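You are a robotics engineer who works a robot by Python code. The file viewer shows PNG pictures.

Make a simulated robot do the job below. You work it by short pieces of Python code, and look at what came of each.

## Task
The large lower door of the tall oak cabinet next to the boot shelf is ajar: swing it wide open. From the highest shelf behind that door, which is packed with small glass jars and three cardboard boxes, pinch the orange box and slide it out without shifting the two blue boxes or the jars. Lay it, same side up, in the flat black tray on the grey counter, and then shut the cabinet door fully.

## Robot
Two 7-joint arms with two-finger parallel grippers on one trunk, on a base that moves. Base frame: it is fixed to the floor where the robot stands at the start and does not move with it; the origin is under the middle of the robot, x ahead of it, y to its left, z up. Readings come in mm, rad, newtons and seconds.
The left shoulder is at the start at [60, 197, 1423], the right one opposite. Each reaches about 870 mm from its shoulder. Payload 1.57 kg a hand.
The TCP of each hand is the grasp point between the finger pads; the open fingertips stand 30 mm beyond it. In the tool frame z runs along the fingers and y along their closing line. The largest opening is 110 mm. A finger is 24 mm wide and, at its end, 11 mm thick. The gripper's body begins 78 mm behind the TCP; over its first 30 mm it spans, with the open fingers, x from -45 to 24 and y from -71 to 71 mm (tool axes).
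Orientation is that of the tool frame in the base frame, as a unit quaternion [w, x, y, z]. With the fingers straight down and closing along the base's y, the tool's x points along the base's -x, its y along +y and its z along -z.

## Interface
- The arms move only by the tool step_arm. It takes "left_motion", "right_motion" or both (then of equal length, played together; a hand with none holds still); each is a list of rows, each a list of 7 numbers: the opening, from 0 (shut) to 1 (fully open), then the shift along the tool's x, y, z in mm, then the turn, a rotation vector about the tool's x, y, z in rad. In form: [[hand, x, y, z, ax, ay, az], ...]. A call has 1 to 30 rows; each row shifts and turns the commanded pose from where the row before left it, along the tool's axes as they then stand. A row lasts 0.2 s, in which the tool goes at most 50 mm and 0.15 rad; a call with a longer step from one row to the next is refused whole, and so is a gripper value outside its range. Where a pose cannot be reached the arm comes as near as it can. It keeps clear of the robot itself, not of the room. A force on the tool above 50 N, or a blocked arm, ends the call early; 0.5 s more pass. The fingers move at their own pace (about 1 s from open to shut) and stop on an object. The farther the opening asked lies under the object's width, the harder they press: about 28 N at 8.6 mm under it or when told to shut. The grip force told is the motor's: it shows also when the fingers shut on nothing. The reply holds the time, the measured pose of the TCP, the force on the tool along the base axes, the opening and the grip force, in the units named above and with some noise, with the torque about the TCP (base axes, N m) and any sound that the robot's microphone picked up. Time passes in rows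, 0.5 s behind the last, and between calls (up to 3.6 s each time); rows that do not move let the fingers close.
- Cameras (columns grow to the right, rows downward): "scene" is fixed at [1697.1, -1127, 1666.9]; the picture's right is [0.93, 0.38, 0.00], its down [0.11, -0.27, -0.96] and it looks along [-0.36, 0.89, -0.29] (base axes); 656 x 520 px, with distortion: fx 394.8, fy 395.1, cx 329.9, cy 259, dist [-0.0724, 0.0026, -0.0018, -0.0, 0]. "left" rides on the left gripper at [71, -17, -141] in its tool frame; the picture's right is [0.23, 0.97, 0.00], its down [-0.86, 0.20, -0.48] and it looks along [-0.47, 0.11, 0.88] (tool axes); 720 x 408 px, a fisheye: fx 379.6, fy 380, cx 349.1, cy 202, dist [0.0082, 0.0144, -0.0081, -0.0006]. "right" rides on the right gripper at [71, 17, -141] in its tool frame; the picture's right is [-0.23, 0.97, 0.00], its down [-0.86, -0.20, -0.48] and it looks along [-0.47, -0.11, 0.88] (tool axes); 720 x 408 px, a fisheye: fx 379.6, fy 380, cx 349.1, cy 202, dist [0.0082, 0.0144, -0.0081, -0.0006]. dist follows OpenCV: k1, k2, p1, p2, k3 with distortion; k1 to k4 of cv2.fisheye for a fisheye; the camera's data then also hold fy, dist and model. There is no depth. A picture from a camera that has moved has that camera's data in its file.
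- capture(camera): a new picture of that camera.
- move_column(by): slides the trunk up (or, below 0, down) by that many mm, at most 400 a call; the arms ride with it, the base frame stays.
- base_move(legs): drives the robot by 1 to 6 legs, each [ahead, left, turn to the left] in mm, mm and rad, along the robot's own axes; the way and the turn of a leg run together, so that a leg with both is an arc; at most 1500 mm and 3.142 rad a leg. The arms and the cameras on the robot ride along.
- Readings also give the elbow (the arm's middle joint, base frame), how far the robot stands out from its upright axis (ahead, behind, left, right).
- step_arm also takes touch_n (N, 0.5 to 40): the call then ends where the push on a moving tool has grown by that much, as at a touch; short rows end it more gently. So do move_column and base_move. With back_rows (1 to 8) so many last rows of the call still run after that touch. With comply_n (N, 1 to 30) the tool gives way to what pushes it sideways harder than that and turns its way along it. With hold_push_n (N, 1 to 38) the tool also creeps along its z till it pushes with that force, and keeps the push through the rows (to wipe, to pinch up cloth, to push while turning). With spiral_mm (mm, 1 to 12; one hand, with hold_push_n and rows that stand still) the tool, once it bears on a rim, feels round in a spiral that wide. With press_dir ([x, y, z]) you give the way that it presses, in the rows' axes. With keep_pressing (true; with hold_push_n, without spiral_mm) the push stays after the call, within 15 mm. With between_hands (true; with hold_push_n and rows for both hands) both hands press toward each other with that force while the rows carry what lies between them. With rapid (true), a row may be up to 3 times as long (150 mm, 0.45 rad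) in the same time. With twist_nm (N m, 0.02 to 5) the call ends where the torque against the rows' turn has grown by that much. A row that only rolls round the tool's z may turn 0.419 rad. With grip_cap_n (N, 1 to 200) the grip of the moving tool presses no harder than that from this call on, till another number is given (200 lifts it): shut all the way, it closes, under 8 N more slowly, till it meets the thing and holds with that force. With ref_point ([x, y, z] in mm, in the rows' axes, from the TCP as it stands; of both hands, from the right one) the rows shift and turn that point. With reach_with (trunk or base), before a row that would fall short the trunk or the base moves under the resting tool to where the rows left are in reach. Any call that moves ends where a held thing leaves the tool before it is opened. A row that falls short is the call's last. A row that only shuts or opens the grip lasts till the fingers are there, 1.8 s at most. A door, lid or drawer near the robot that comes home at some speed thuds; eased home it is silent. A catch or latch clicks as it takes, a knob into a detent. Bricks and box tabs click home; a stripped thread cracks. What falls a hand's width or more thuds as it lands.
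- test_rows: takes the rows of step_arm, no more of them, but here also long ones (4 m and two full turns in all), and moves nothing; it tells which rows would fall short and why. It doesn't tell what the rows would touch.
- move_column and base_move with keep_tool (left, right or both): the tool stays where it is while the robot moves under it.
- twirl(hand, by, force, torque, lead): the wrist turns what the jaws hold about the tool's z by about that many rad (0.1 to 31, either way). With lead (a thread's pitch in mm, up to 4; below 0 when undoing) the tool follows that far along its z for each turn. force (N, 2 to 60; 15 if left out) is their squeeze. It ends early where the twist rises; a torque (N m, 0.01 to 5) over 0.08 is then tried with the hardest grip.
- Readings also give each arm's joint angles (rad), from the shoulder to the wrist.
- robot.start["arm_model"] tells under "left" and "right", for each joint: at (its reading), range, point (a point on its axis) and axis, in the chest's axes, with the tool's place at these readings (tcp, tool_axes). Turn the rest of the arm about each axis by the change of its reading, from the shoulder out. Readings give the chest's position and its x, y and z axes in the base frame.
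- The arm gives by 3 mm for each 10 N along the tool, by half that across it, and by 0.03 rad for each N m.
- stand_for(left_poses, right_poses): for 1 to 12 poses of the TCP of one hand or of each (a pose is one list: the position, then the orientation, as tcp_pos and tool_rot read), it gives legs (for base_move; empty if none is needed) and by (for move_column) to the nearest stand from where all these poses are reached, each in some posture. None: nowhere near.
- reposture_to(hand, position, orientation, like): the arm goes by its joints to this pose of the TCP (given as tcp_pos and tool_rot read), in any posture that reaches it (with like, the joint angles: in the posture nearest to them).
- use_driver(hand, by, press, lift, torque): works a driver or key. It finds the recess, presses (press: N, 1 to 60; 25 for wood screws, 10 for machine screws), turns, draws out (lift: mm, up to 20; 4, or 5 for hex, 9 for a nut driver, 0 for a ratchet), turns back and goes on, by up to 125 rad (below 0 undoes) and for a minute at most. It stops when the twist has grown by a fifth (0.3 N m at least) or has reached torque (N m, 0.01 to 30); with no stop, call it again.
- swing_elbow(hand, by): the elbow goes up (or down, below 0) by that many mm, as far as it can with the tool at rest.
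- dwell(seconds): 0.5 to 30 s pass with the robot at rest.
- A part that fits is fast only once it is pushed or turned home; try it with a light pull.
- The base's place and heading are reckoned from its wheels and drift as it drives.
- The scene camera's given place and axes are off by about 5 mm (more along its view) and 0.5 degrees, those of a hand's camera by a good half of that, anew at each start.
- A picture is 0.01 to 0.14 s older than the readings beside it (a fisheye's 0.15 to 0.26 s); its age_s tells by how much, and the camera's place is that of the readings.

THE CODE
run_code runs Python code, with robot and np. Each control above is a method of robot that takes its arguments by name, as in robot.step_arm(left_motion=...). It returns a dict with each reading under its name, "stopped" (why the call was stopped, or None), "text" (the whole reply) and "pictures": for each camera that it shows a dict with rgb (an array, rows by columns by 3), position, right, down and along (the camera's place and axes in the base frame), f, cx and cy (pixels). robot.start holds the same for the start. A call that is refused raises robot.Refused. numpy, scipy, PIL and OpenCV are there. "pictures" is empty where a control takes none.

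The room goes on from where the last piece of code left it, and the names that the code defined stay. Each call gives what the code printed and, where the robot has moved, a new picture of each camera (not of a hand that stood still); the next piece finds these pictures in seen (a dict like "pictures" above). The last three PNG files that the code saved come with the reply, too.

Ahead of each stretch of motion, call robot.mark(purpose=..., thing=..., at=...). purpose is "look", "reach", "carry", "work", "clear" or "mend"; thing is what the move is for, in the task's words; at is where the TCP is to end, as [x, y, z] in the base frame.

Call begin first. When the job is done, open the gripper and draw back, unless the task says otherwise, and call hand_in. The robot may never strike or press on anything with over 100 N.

Request:
begin()

```text
The code runs in /workdir/runs/start0.
clock: 0.0
left_tcp_pos: [302.0, 228.7, 1002.8]
left_tool_rot: [0.001, 0.0, 1.0, 0.002]
left_contact_force: [0.3, -0.8, 0.1]
left_torque: [0.0, 0.0, 0.0]
left_gripper_width: 110.1
left_grip_force: 0.1
left_joint angles: [0.173, 1.045, -0.007, 2.309, -0.068, -0.208, -0.112]
left_elbow: [341.2, 248.2, 1548.3]
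right_tcp_pos: [375.8, -40.7, 1002.2]
right_tool_rot: [0.001, 0.0, 1.0, 0.001]
right_contact_force: [-0.8, 0.1, -0.3]
right_torque: [0.02, 0.02, 0.03]
right_gripper_width: 110.2
right_grip_force: 0.1
right_joint angles: [-0.504, 1.066, -0.016, 1.932, 0.04, 0.154, 0.456]
right_elbow: [313.3, -61.6, 1539.5]
trunk travel left (down, up): [-918.0, 72.0]
robot x, y, heading: [-2.5, -2.5, -0.0]
stands out: [426.0, 300.0, 299.0, 306.0]
chest position: [-12.3, -17.1, 1424.8]
chest axes: [[1.0, -0.0002, 0.008], [0.0001, 0.9999, 0.0127], [-0.008, -0.0127, 0.9999]]
at 0 s; pictures: scene, right, left
```

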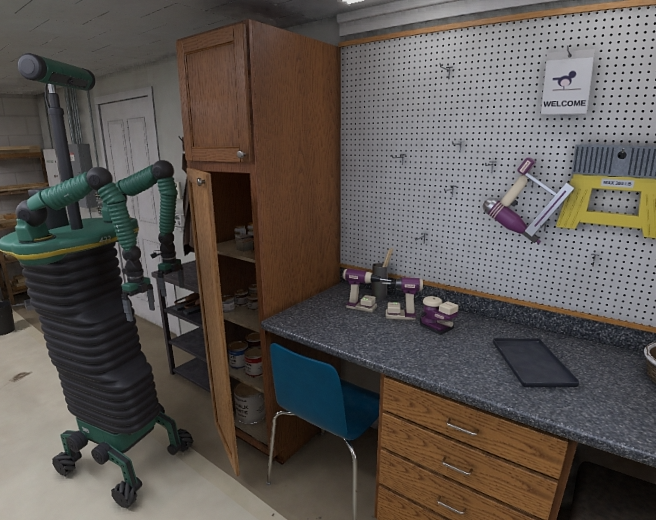

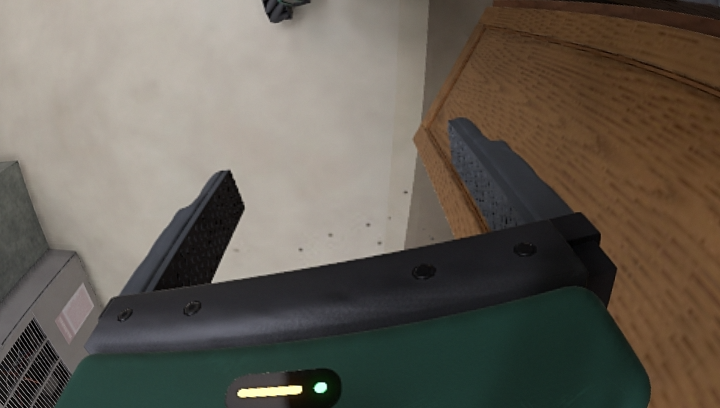

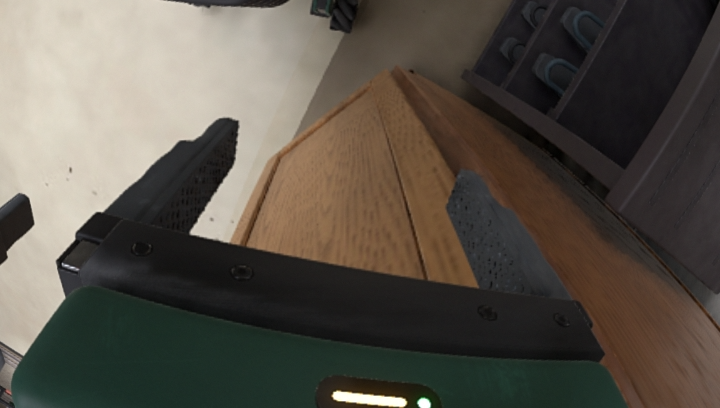

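```python
import numpy as np, cv2, json
from PIL import Image
s=robot.start
print(s.keys())
for k,v in s.items():
    if k not in('pictures','text'): print(k,v)
for c,p in s['pictures'].items():
    print(c,{k:(v if k!='rgb' else v.shape) for k,v in p.items()})
    Image.fromarray(p['rgb']).save(f'{c}0.png')
im=Image.fromarray(s['pictures']['scene']['rgb'])
im.resize((1312*3//2,1040*3//2),Image.LANCZOS).save('big.png')
```

```text
dict_keys(['stopped', 'text', 'clock', 'left_tcp_pos', 'left_tool_rot', 'left_contact_force', 'left_torque', 'left_gripper_width', 'left_grip_force', 'left_joint angles', 'left_elbow', 'right_tcp_pos', 'right_tool_rot', 'right_contact_force', 'right_torque', 'right_gripper_width', 'right_grip_force', 'right_joint angles', 'right_elbow', 'trunk travel left (down, up)', 'robot x, y, heading', 'stands out', 'chest position', 'chest axes', 'pictures', 'arm_model'])
stopped None
clock 0.0
left_tcp_pos [302.0, 228.7, 1002.8]
left_tool_rot [0.001, 0.0, 1.0, 0.002]
left_contact_force [0.3, -0.8, 0.1]
left_torque [0.0, 0.0, 0.0]
left_gripper_width 110.1
left_grip_force 0.1
left_joint angles [0.173, 1.045, -0.007, 2.309, -0.068, -0.208, -0.112]
left_elbow [341.2, 248.2, 1548.3]
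right_tcp_pos [375.8, -40.7, 1002.2]
right_tool_rot [0.001, 0.0, 1.0, 0.001]
right_contact_force [-0.8, 0.1, -0.3]
right_torque [0.02, 0.02, 0.03]
right_gripper_width 110.2
right_grip_force 0.1
right_joint angles [-0.504, 1.066, -0.016, 1.932, 0.04, 0.154, 0.456]
right_elbow [313.3, -61.6, 1539.5]
trunk travel left (down, up) [-918.0, 72.0]
robot x, y, heading [-2.5, -2.5, -0.0]
stands out [426.0, 300.0, 299.0, 306.0]
chest position [-12.3, -17.1, 1424.8]
chest axes [[1.0, -0.0002, 0.008], [0.0001, 0.9999, 0.0127], [-0.008, -0.0127, 0.9999]]
arm_model {'left': {'at': [0.17349, 1.04598, -0.00698, 2.30977, -0.0672, -0.20717, -0.11188], 'range': [[-2.25147, 2.25147], [-0.31416, 2.70526], [-2.56563, 2.56563], [0.03491, 2.56563], [-2.86234, 2.86234], [-2.00713, 2.00713], [-3.00197, 3.00197]], 'point': [[70.6, 214.0, -104.5], [71.4, 215.3, -4.5], [151.2, 229.8, 41.3], [354.6, 266.6, 117.5], [367.1, 268.3, 13.1], [321.2, 259.0, -192.0], [320.2, 257.5, -262.0]], 'axis': [[0.008, 0.0127, 0.9999], [-0.1727, 0.9849, -0.0112], [-0.8563, -0.1558, -0.4924], [-0.1762, 0.9843, -0.005], [0.218, 0.044, 0.975], [-0.1113, 0.9936, -0.02], [0.014, 0.0216, 0.9997]], 'slides': [False, False, False, False, False, False, False], 'tcp': [317.8, 253.8, -434.9], 'tool_axes': [[-0.9999, 0.0007, 0.014], [0.0004, 0.9998, -0.0216], [-0.014, -0.0216, -0.9997]]}, 'right': {'at': [-0.50353, 1.06605, -0.01553, 1.93225, 0.04102, 0.15411, 0.45483], 'range': [[-2.25147, 2.25147], [-0.31416, 2.70526], [-2.56563, 2.56563], [0.03491, 2.56563], [-2.86234, 2.86234], [-2.00713, 2.00713], [-3.00197, 3.00197]], 'point': [[70.6, -180.3, -99.5], [71.4, -179.1, 0.5], [143.2, -139.1, 44.5], [325.8, -38.6, 115.8], [368.9, -17.4, 22.3], [395.0, -8.3, -186.3], [394.1, -9.9, -256.2]], 'axis': [[-0.008, -0.0127, -0.9999], [-0.4826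, 0.8758, -0.0073], [0.7705, 0.4285, 0.472], [-0.4761, 0.8791, -0.021], [0.1241, 0.0436, -0.9913], [-0.44, 0.8978, -0.0156], [-0.0139, -0.0242, -0.9996]], 'slides': [False, False, False, False, False, False, False], 'tcp': [391.7, -14.1, -429.2], 'tool_axes': [[-0.9999, -0.0006, 0.0139], [-0.0009, 0.9997, -0.0242], [-0.0139, -0.0242, -0.9996]]}}
scene {'position': array([ 1697.1, -1127. ,  1666.9]), 'right': array([0.9258, 0.378 , 0.    ]), 'down': array([ 0.1085, -0.2658, -0.9579]), 'along': array([-0.3621,  0.8868, -0.2871]), 'f': 394.8, 'cx': 329.9, 'cy': 259.0, 'fy': 395.1, 'dist': array([-0.0724,  0.0026, -0.0018, -0.    ,  0.    ]), 'model': 'radial', 'age_s': 0.126, 'rgb': (520, 656, 3)}
right {'position': array([ 305.8,  -23.3, 1143.7]), 'right': array([0.2275, 0.9738, 0.0021]), 'down': array([ 0.8536, -0.2004,  0.4807]), 'along': array([ 0.4686, -0.1076, -0.8768]), 'f': 379.6, 'cx': 349.1, 'cy': 202.0, 'fy': 380.0, 'dist': array([ 0.0082,  0.0144, -0.0081, -0.0006]), 'model': 'fisheye', 'age_s': 0.194, 'rgb': (408, 720, 3)}
left {'position': array([ 230.3,  210.9, 1142.1]), 'right': array([-0.2275,  0.9738,  0.0034]), 'down': array([0.854 , 0.1978, 0.4812]), 'along': array([ 0.4678,  0.1122, -0.8766]), 'f': 379.6, 'cx': 349.1, 'cy': 202.0, 'fy': 380.0, 'dist': array([ 0.0082,  0.0144, -0.0081, -0.0006]), 'model': 'fisheye', 'age_s': 0.173, 'rgb': (408, 720, 3)}
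at 0 s; pictures: right0.png, left0.png, big.png
```

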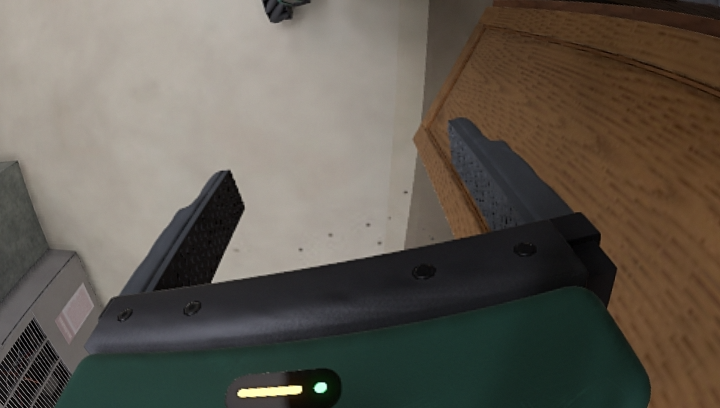

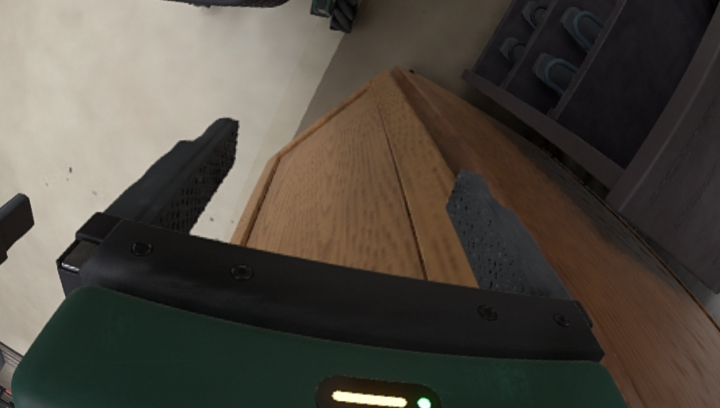

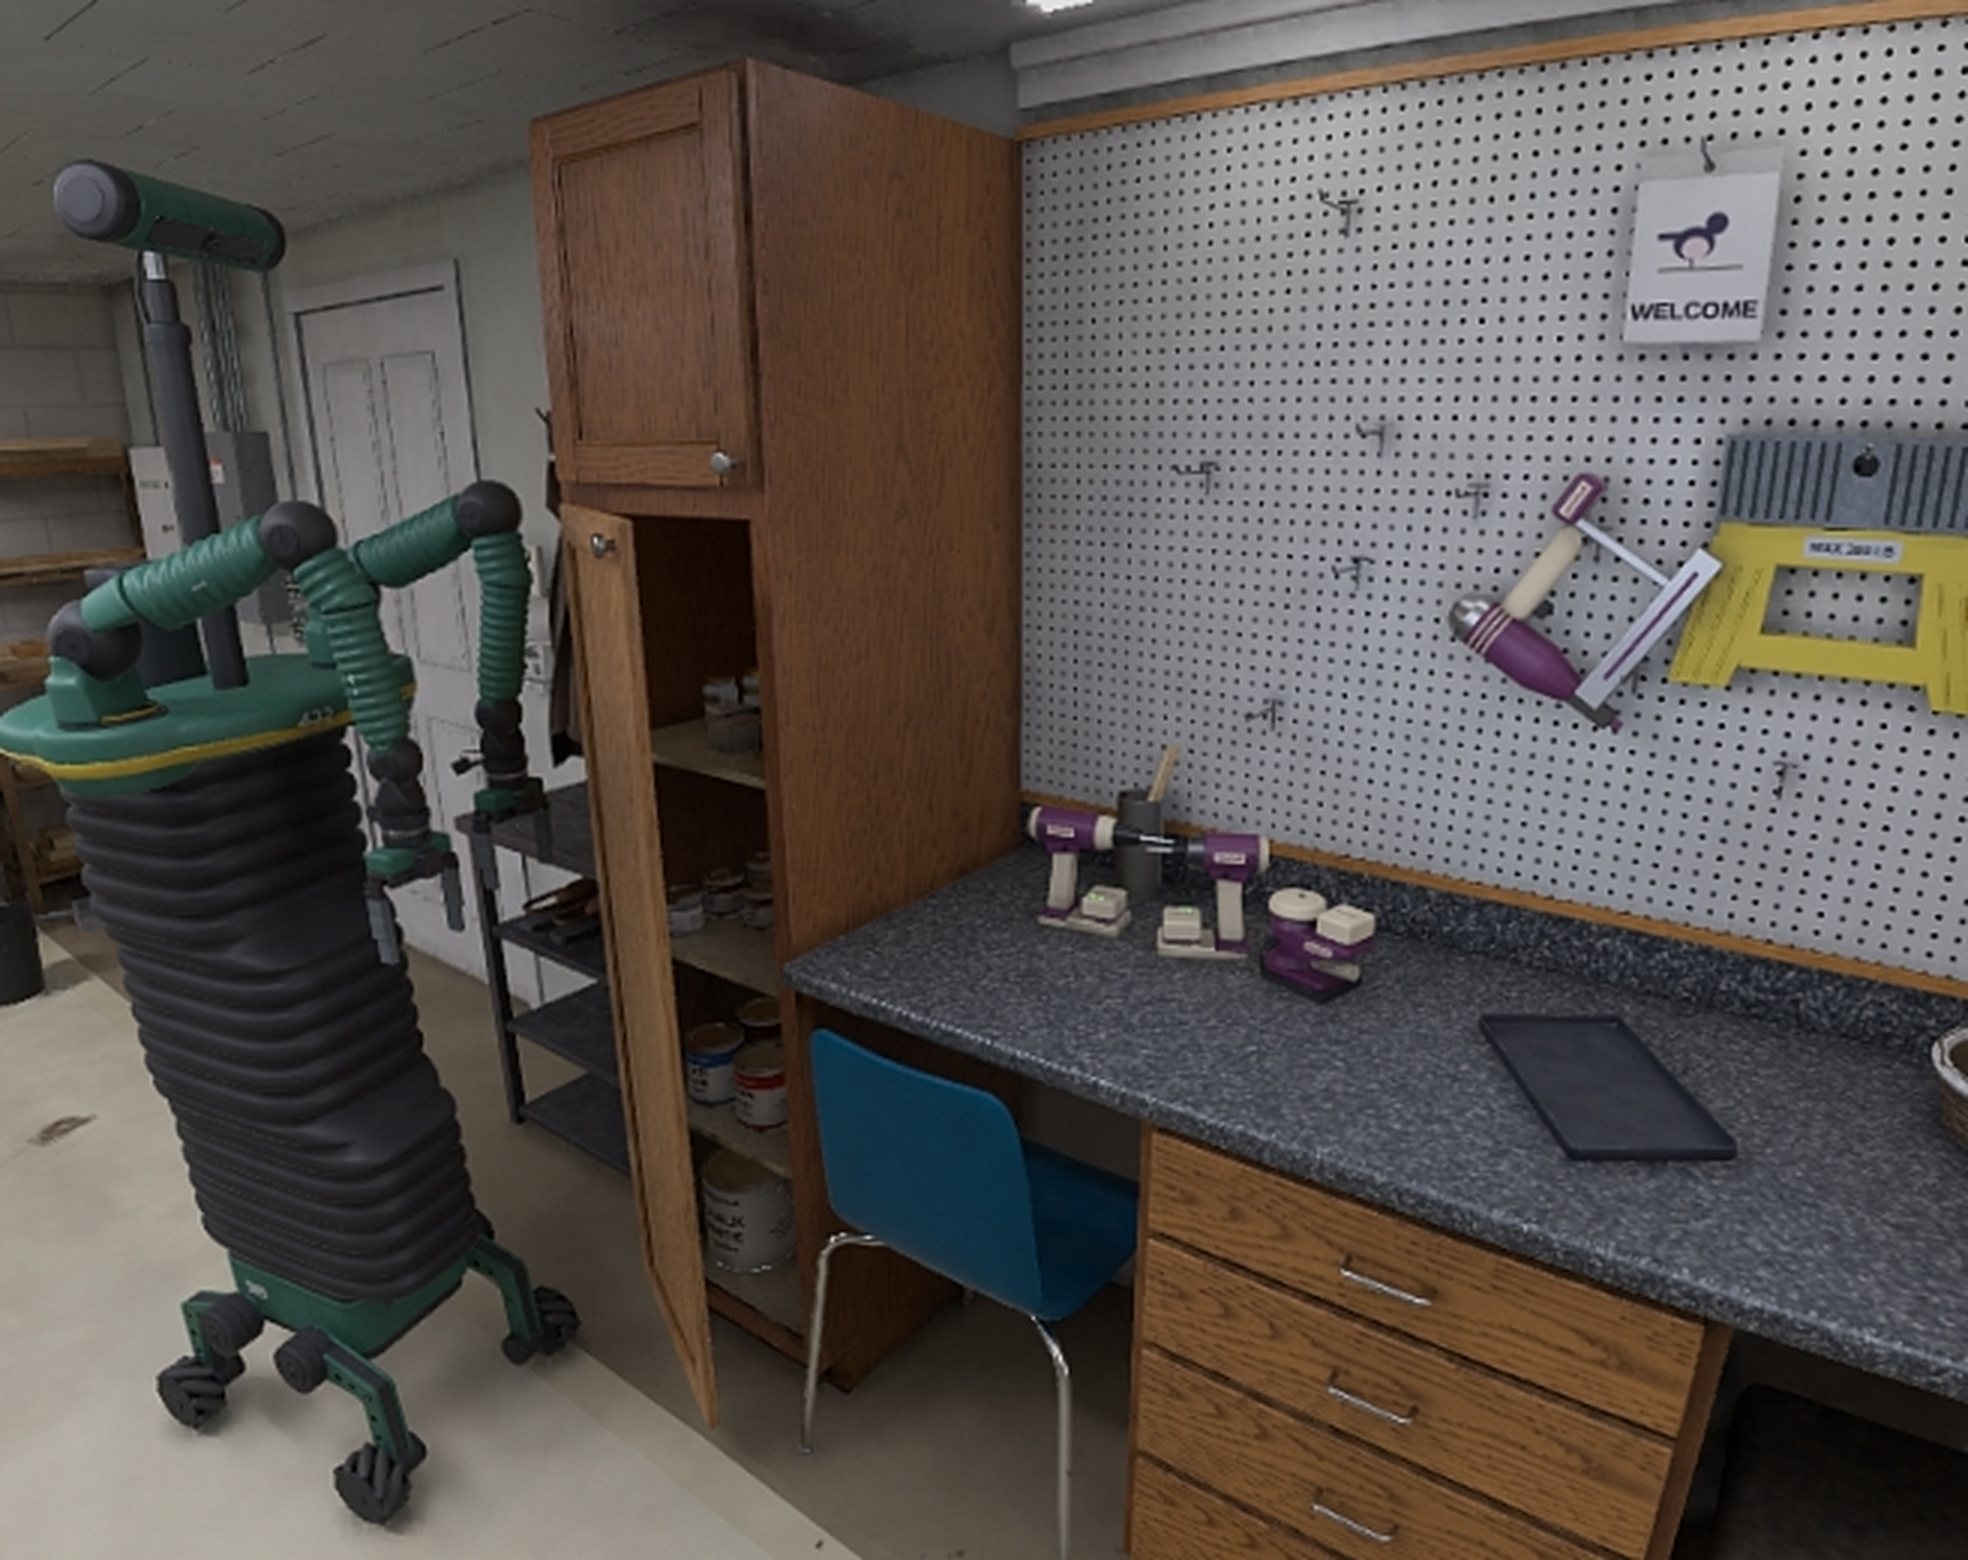

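```python
from scipy.spatial.transform import Rotation as Rot
from PIL import ImageDraw
np.set_printoptions(precision=3,suppress=True,linewidth=160)
def K_(p): return np.array([[p['f'],0,p['cx']],[0,p['fy'],p['cy']],[0,0,1.]])
def Rc_(p):
    M=np.array([p['right'],p['down'],p['along']],float).T
    u,_,vt=np.linalg.svd(M); return u@vt
def ray(p,uv):
    pt=np.array([[uv]],float)
    if p['model']=='fisheye': n=cv2.fisheye.undistortPoints(pt,K_(p),np.array(p['dist'],float).reshape(4,1))[0,0]
    else: n=cv2.undistortPointsIter(pt,K_(p),np.array(p['dist'],float),None,None,(3,100,1e-9))[0,0]
    d=Rc_(p)@np.array([n[0],n[1],1.]); return np.array(p['position'],float),d/np.linalg.norm(d)
def proj(p,X):
    X=np.atleast_2d(np.array(X,float)); Xc=(X-p['position'])@Rc_(p)
    if p['model']=='fisheye':
        r=np.hypot(Xc[:,0],Xc[:,1]); th=np.arctan2(r,Xc[:,2]); k=p['dist']
        td=th*(1+k[0]*th**2+k[1]*th**4+k[2]*th**6+k[3]*th**8)
        uv=np.c_[p['f']*td*Xc[:,0]/np.maximum(r,1e-9)+p['cx'],p['fy']*td*Xc[:,1]/np.maximum(r,1e-9)+p['cy']]
    else: uv=cv2.projectPoints(Xc.reshape(-1,1,3),np.zeros(3),np.zeros(3),K_(p),np.array(p['dist'],float))[0][:,0]
    return uv
def onplane(p,uv,ax,val):
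    o,d=ray(p,uv); return o+d*(val-o[ax])/d[ax]
def onz(p,uv,z): return onplane(p,uv,2,z)
def tri(*obs):
    A=np.zeros((3,3));b=np.zeros(3);rs=[]
    for p,uv in obs:
        o,d=ray(p,uv);M=np.eye(3)-np.outer(d,d);A+=M;b+=M@o;rs.append((o,M))
    X=np.linalg.solve(A,b); return X,[round(float(np.linalg.norm(M@(X-o))),1) for o,M in rs]
def zoom(p,box,sc,name,gain=1.0,gamma=1.0,step=20,pts=None):
    x0,y0,x1,y1=box
    a=p['rgb'] if isinstance(p,dict) else p
    a=np.clip(255*(a/255.*gain)**gamma,0,255).astype(np.uint8)
    im=Image.fromarray(a).crop(box).resize(((x1-x0)*sc,(y1-y0)*sc),Image.BICUBIC)
    d=ImageDraw.Draw(im)
    for x in range((x0//step+1)*step,x1,step):
        X=(x-x0+.5)*sc; d.line([(X,0),(X,8)],fill=(255,255,0)); d.text((X+2,8),str(x),fill=(255,255,0))
        for y in range((y0//step+1)*step,y1,step):
            Y=(y-y0+.5)*sc; d.line([(X-2,Y),(X+2,Y)],fill=(0,255,255)); d.line([(X,Y-2),(X,Y+2)],fill=(0,255,255))
    for y in range((y0//step+1)*step,y1,step):
        Y=(y-y0+.5)*sc; d.line([(0,Y),(8,Y)],fill=(255,255,0)); d.text((10,Y-5),str(y),fill=(255,255,0))
    if pts is not None:
        for u,v in pts:
            X=(u-x0+.5)*sc;Y=(v-y0+.5)*sc; d.ellipse([X-3,Y-3,X+3,Y+3],outline=(255,0,0))
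    im.save(name)
P0=s['pictures']
# average several scene frames for less grain
fr=[robot.capture(camera='scene')['pictures']['scene'] for _ in range(8)]
S0=dict(fr[0]); S0['rgb']=np.mean([f['rgb'] for f in fr],0)
zoom(S0,(160,130,290,290),8,'a.png',gamma=0.7,step=10)
zoom(S0,(190,360,320,500),8,'b.png',gamma=0.7,step=10)
zoom(S0,(160,0,360,180),6,'c.png',gamma=0.7,step=10)
```

```text
at 0 s; pictures: a.png, b.png, c.png
```

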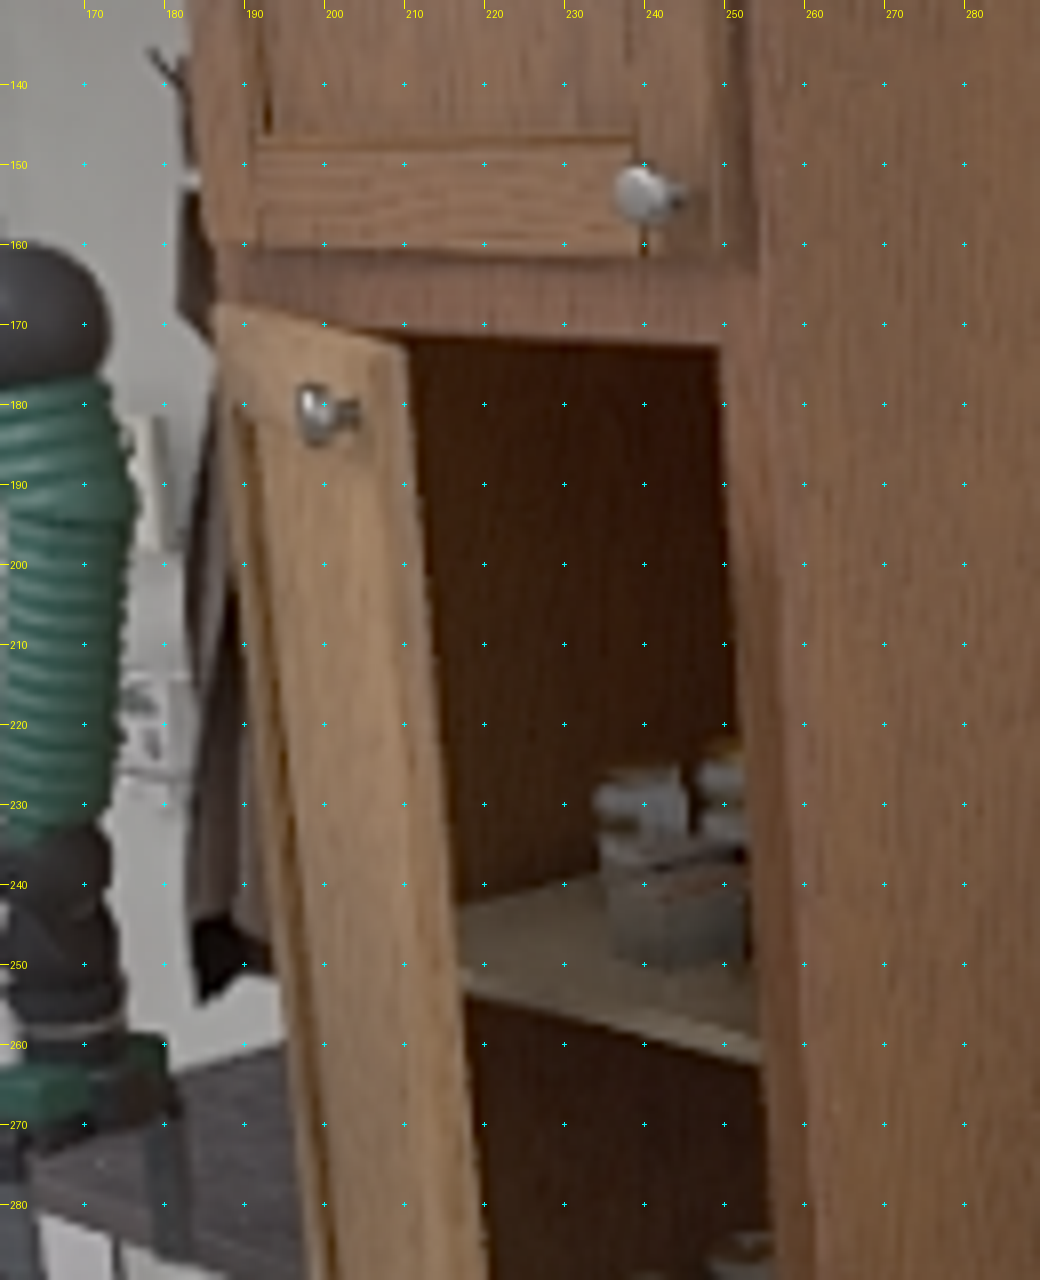

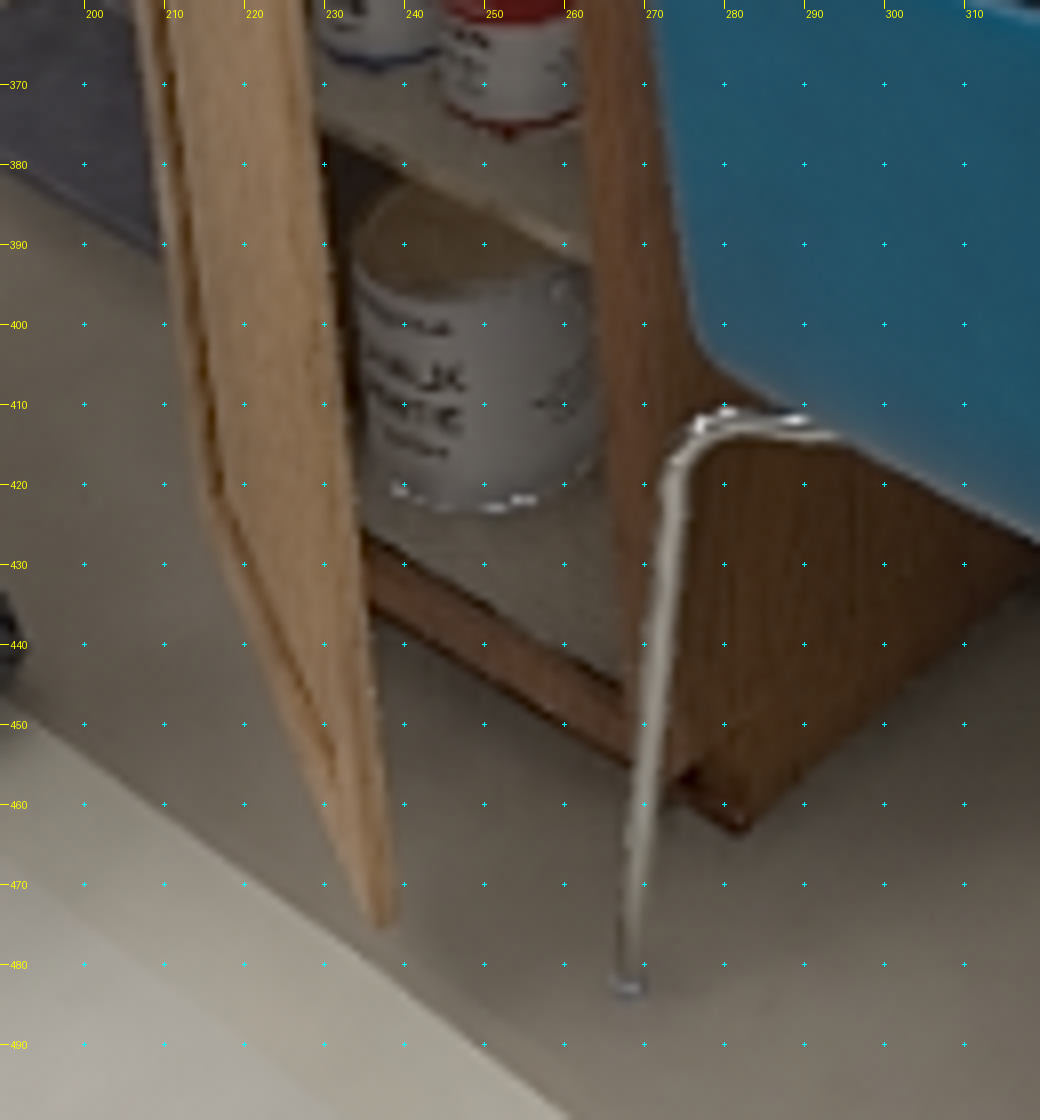

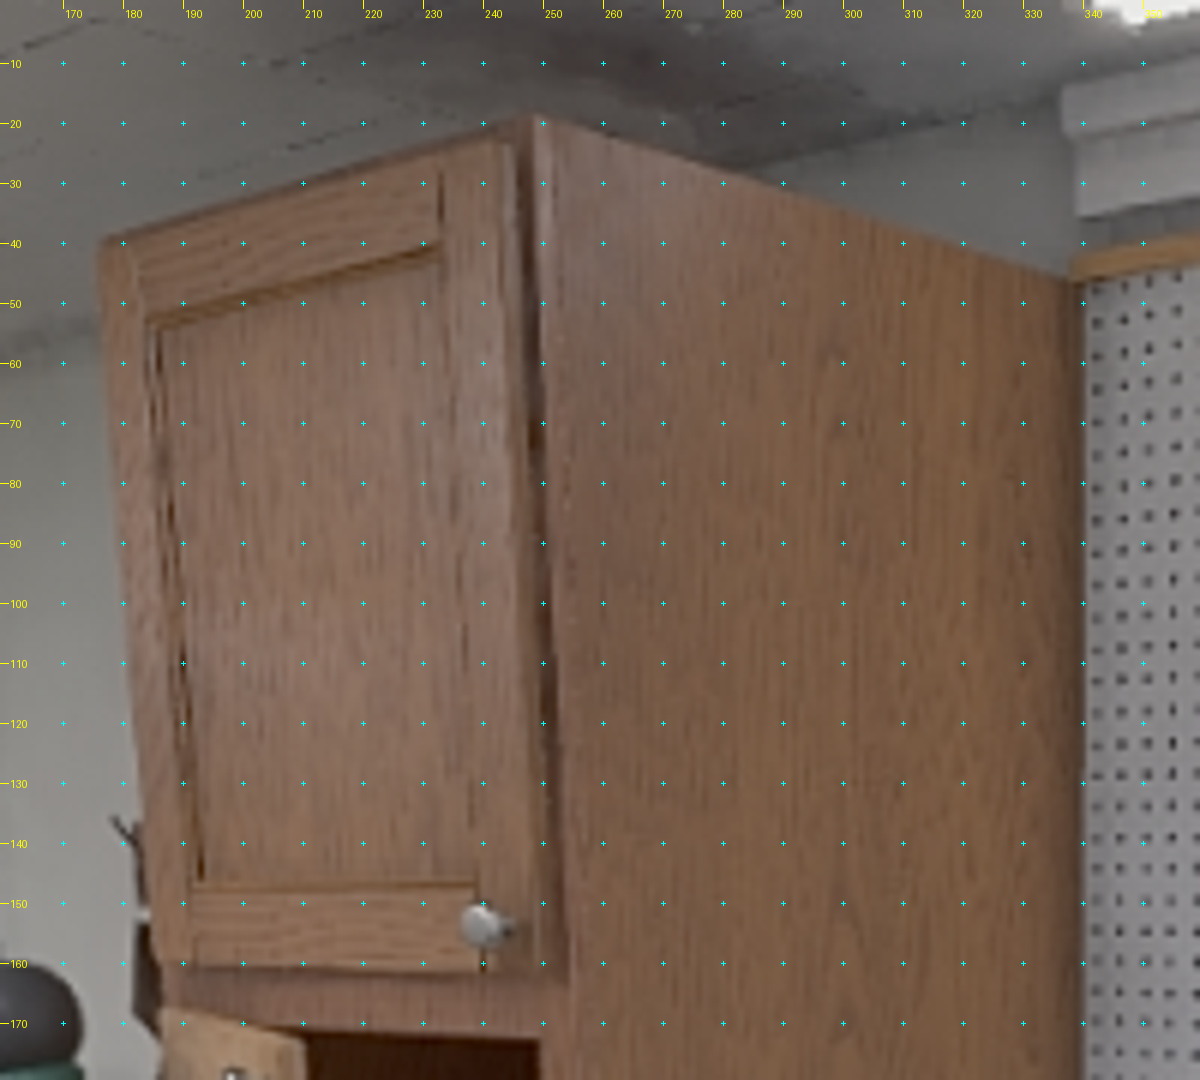

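```python
def avg(cam,n=6):
    fr=[robot.capture(camera=cam)['pictures'][cam] for _ in range(n)]
    S=dict(fr[-1]); S['rgb']=np.mean([f['rgb'] for f in fr],0); return S
L0=avg('left');R0=avg('right')
zoom(L0,(220,20,520,220),5,'a.png',gamma=0.7,step=10)
zoom(R0,(380,0,620,180),6,'b.png',gamma=0.7,step=10)
zoom(S0,(470,310,656,420),7,'c.png',gamma=0.7,step=10)
```

```text
at 0 s; pictures: a.png, b.png, c.png
```

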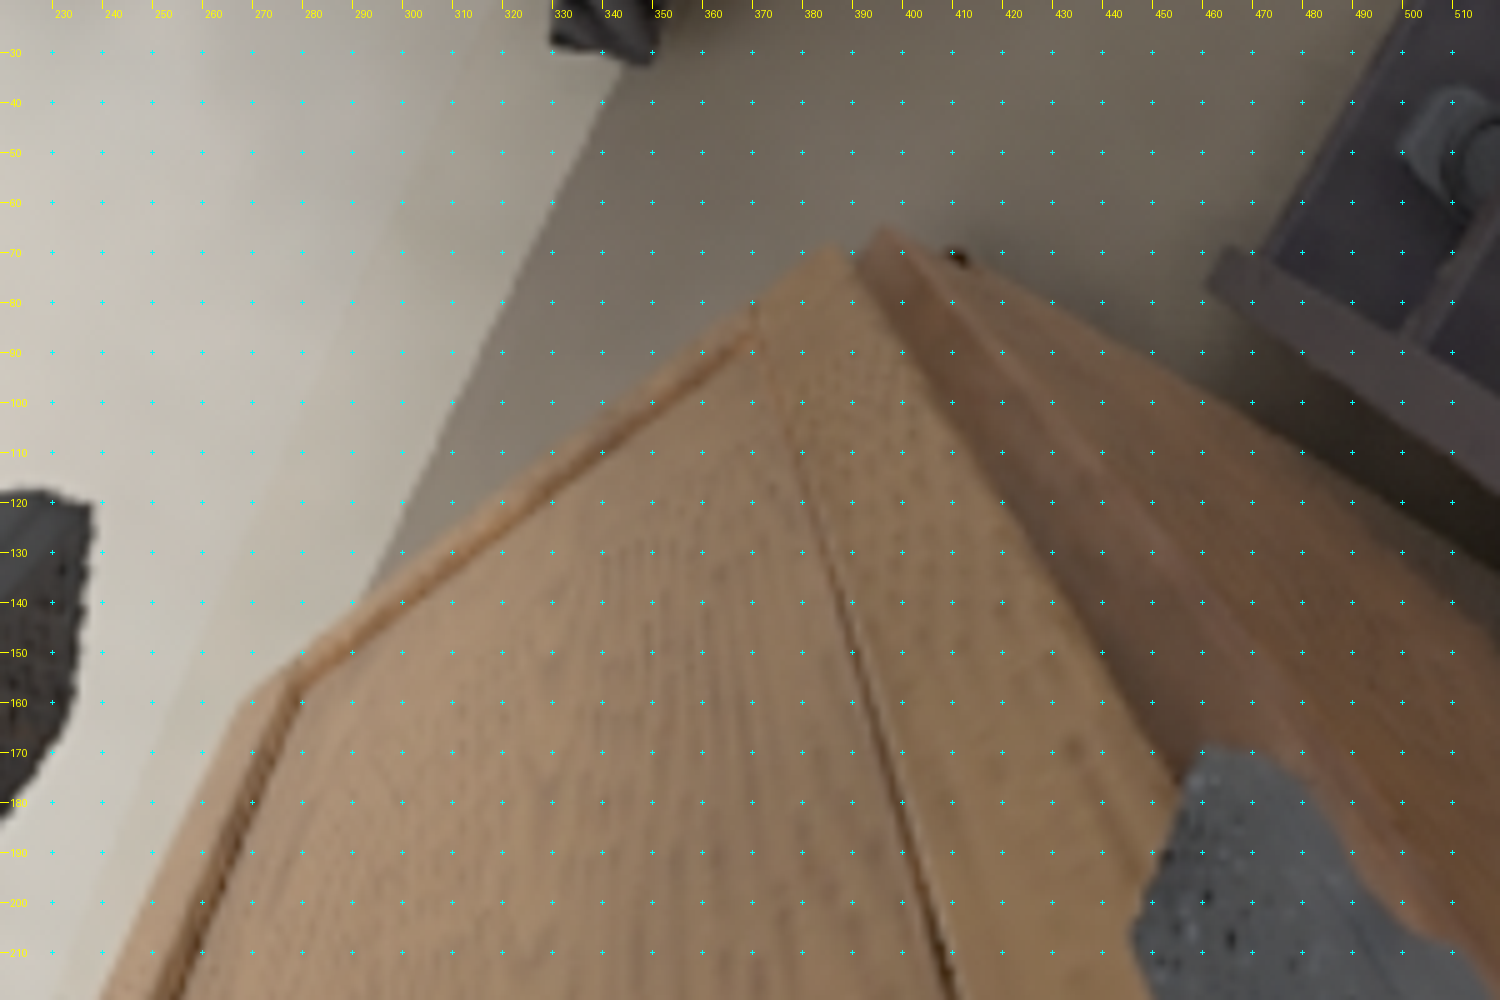

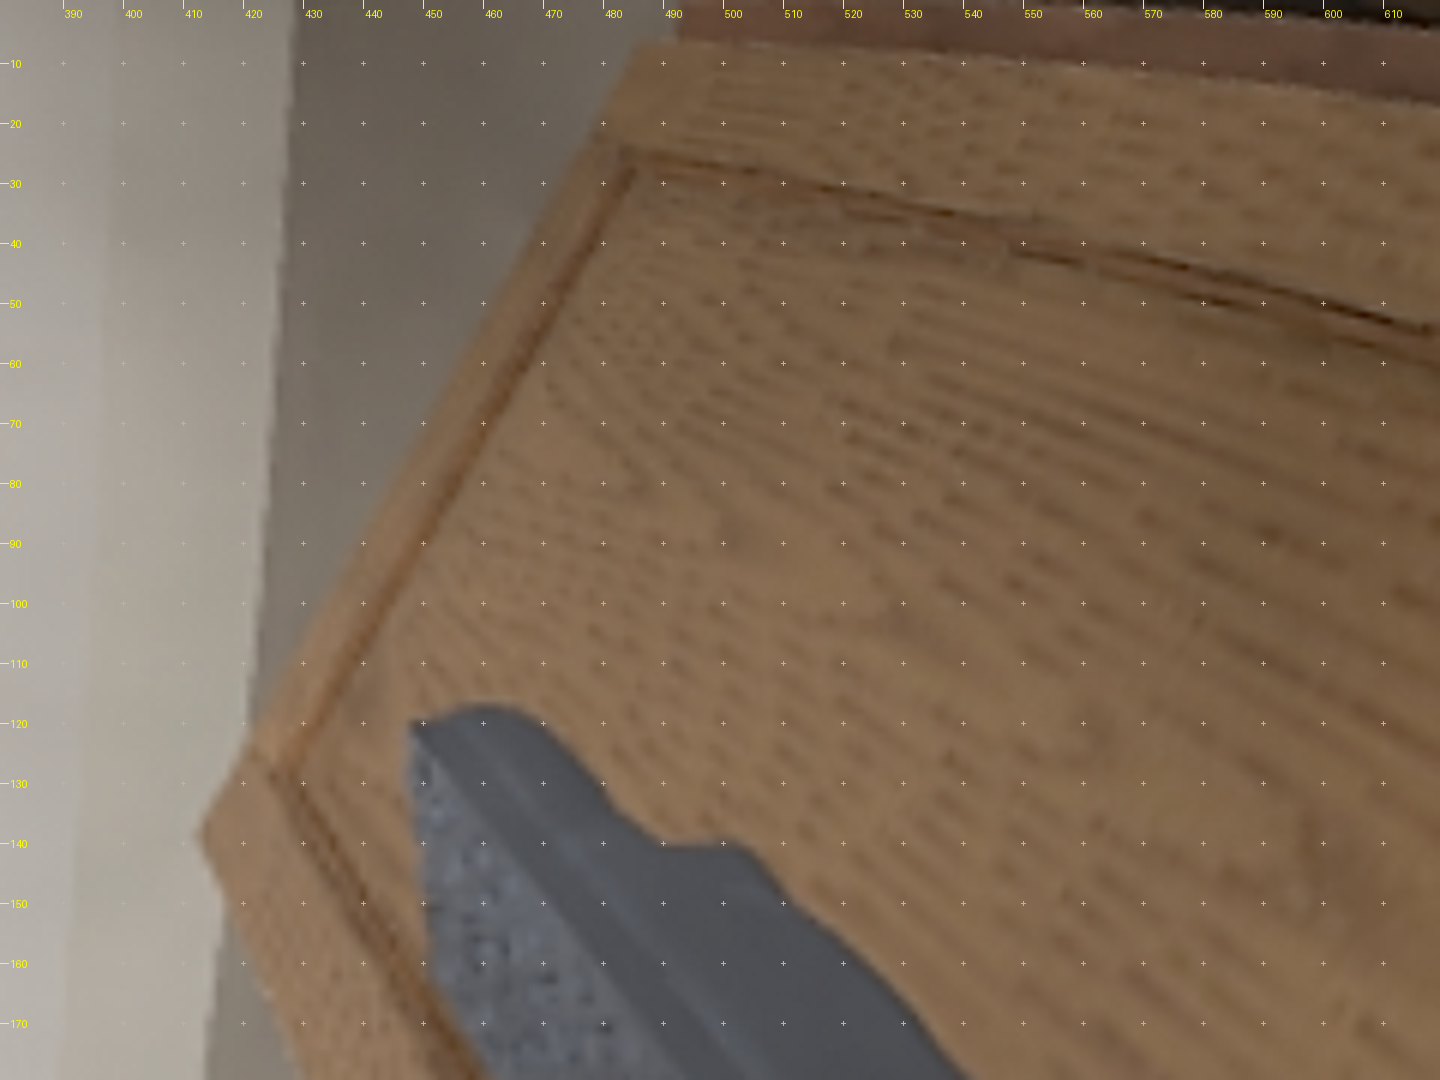

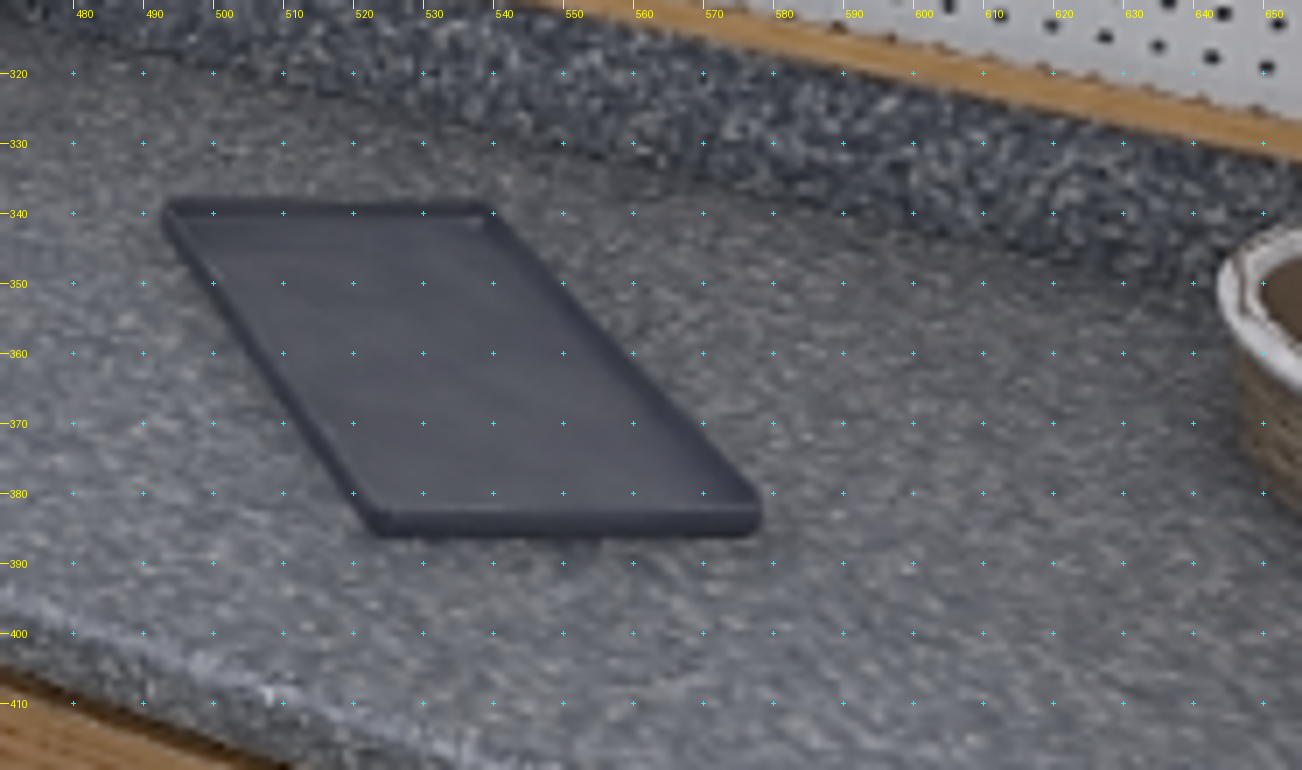

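```python
A,e=tri((S0,(236,475.5)),(L0,(270,158)),(R0,(412.5,138))); print('free bottom',A,e)
B,e=tri((S0,(215.5,428)),(L0,(385,68.5)),(R0,(485.5,6.5))); print('hinge bottom',B,e)
print(np.linalg.norm(A-B), np.degrees(np.arctan2(*(A-B)[[1,0]])))
def on_vert(p,uv,xy):
    o,d=ray(p,uv); t=np.dot(np.array(xy[:2])-o[:2],d[:2])/np.dot(d[:2],d[:2]); return o+t*d
print('free top',on_vert(S0,(207.5,173),A))
print('hinge top',on_vert(S0,(186,167.5),B))
print('cab right toe',onz(S0,(282.5,463.5),0), onz(S0,(319,430),0))
print('left toe',onz(L0,(411,70),0))
print('left front bottom',onz(L0,(396,65),100))
for z in (2100,2130,2160):
    print(z,[onz(S0,uv,z) for uv in [(176,39),(249,18.5),(338,46)]])
for z in (880,900,920):
    print(z,'counter',[onz(S0,uv,z) for uv in [(262,322),(655,455),(341,281)]])
    print('  tray',[onz(S0,uv,z+12) for uv in [(492.5,338),(539,338.5),(578.5,382),(522,383)]])
print('chair',onz(S0,(268,483),0))
print('bootshelf',onz(S0,(172,374),0), onz(L0,(463,72),0))
```

```text
free bottom [697.751  81.469 102.356] [7.8, 5.0, 4.3]
hinge bottom [363.978 355.313  72.467] [5.8, 6.3, 5.1]
432.76805079331115 -39.36711330753969
free top [ 704.745   87.185 1554.127]
hinge top [ 362.625  354.094 1552.201]
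cab right toe [820.162 339.112  -0.   ] [896.513 659.165   0.   ]
left toe [357.679 435.609   0.   ]
left front bottom [343.708 372.114 100.   ]
2100 [array([ 386.501,  330.75 , 2100.   ]), array([ 830.464,  222.007, 2100.   ]), array([ 968.429,  757.916, 2100.   ])]
2130 [array([ 295.719,  431.726, 2130.   ]), array([ 770.433,  315.451, 2130.   ]), array([ 917.955,  888.481, 2130.   ])]
2160 [array([ 204.936,  532.701, 2160.   ]), array([ 710.403,  408.894, 2160.   ]), array([ 867.482, 1019.045, 2160.   ])]
880 counter [array([795.861, 263.988, 880.   ]), array([2208.808,  -69.679,  880.   ]), array([934.375, 912.99 , 880.   ])]
  tray [array([1773.622,  465.503,  892.   ]), array([1957.69 ,  528.785,  892.   ]), array([2059.535,  230.253,  892.   ]), array([1873.346,  158.857,  892.   ])]
900 counter [array([818.767, 228.635, 900.   ]), array([2195.802,  -96.552,  900.   ]), array([953.76 , 861.141, 900.   ])]
  tray [array([1771.647,  424.401,  912.   ]), array([1950.964,  486.05 ,  912.   ]), array([2050.181,  195.222,  912.   ]), array([1868.797,  125.67 ,  912.   ])]
920 counter [array([841.673, 193.281, 920.   ]), array([2182.797, -123.425,  920.   ]), array([973.146, 809.293, 920.   ])]
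  tray [array([1769.672,  383.299,  932.   ]), array([1944.239,  443.314,  932.   ]), array([2040.826,  160.192,  932.   ]), array([1864.248,   92.482,  932.   ])]
chair [814.895 193.176   0.   ]
bootshelf [-364.959  778.311    0.   ] [318.583 594.185   0.   ]
at 0 s; pictures: none, as the robot has not moved
```

```python
phi=np.radians(-13.4)
U=np.array([np.cos(phi),np.sin(phi),0]);V=np.array([-np.sin(phi),np.cos(phi),0]);Z=np.array([0,0,1.])
H=np.array([366,355,0.])
def toC(X): X=np.array(X,float)-H; return np.array([X@U,X@V,X[2]])
def frC(u,v,z): return H+u*U+v*V+z*Z
def topdown(p,z,ur=(-1200,2200),vr=(-2200,800),res=5):
    us=np.arange(ur[0],ur[1],res);vs=np.arange(vr[1],vr[0],-res)
    uu,vv=np.meshgrid(us,vs)
    X=H+uu.reshape(-1,1)*U+vv.reshape(-1,1)*V+z*Z
    uv=proj(p,X); Xc=(X-p['position'])@Rc_(p)
    bad=Xc[:,2]/np.linalg.norm(Xc,axis=1)<(0.3 if p['model']=='fisheye' else 0.6)
    uv[bad]=-10
    return cv2.remap(np.array(p['rgb']).astype(np.uint8),uv[:,0].reshape(uu.shape).astype(np.float32),uv[:,1].reshape(uu.shape).astype(np.float32),cv2.INTER_LINEAR)
ims=[]
for p in (S0,R0,L0):
    im=Image.fromarray(topdown(p,0)); d=ImageDraw.Draw(im)
    for u in range(-1000,2200,500):
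        d.line([((u+1200)/5,0),((u+1200)/5,600)],fill=(90,90,0)); d.text(((u+1200)/5+2,2),str(u),fill=(255,255,0))
    for v in range(-2000,800,500):
        d.line([(0,(800-v)/5),(680,(800-v)/5)],fill=(90,90,0)); d.text((2,(800-v)/5+2),str(v),fill=(255,255,0))
    ims.append(np.array(im))
Image.fromarray(np.hstack(ims)).save('a.png')
zoom(R0,(0,140,180,408),4,'b.png',gamma=0.7)
zoom(L0,(0,140,180,408),4,'c.png',gamma=0.7)
for uv in [(17,162),(50,250),(76,252),(103,310)]: print(uv,toC(onz(R0,uv,0)))
print(toC([0,0,0]),toC(A),toC(onz(S0,(268,483),0)))
for uv in [(63,472),(124,505),(183,450)]: print('wheel',onz(S0,uv,0))
```

```text
(17, 162) [  465.213 -1803.128     0.   ]
(50, 250) [  921.218 -1800.049     0.   ]
(76, 252) [  920.134 -1621.789     0.   ]
(103, 310) [ 1281.394 -1616.576     0.   ]
[-273.765 -430.155    0.   ] [ 386.11  -189.201  102.356] [474.177 -53.388   0.   ]
wheel [-223.275 -210.679   -0.   ]
wheel [ 244.327 -215.064    0.   ]
wheel [252.678 199.876   0.   ]
at 0 s; pictures: b.png, c.png
```

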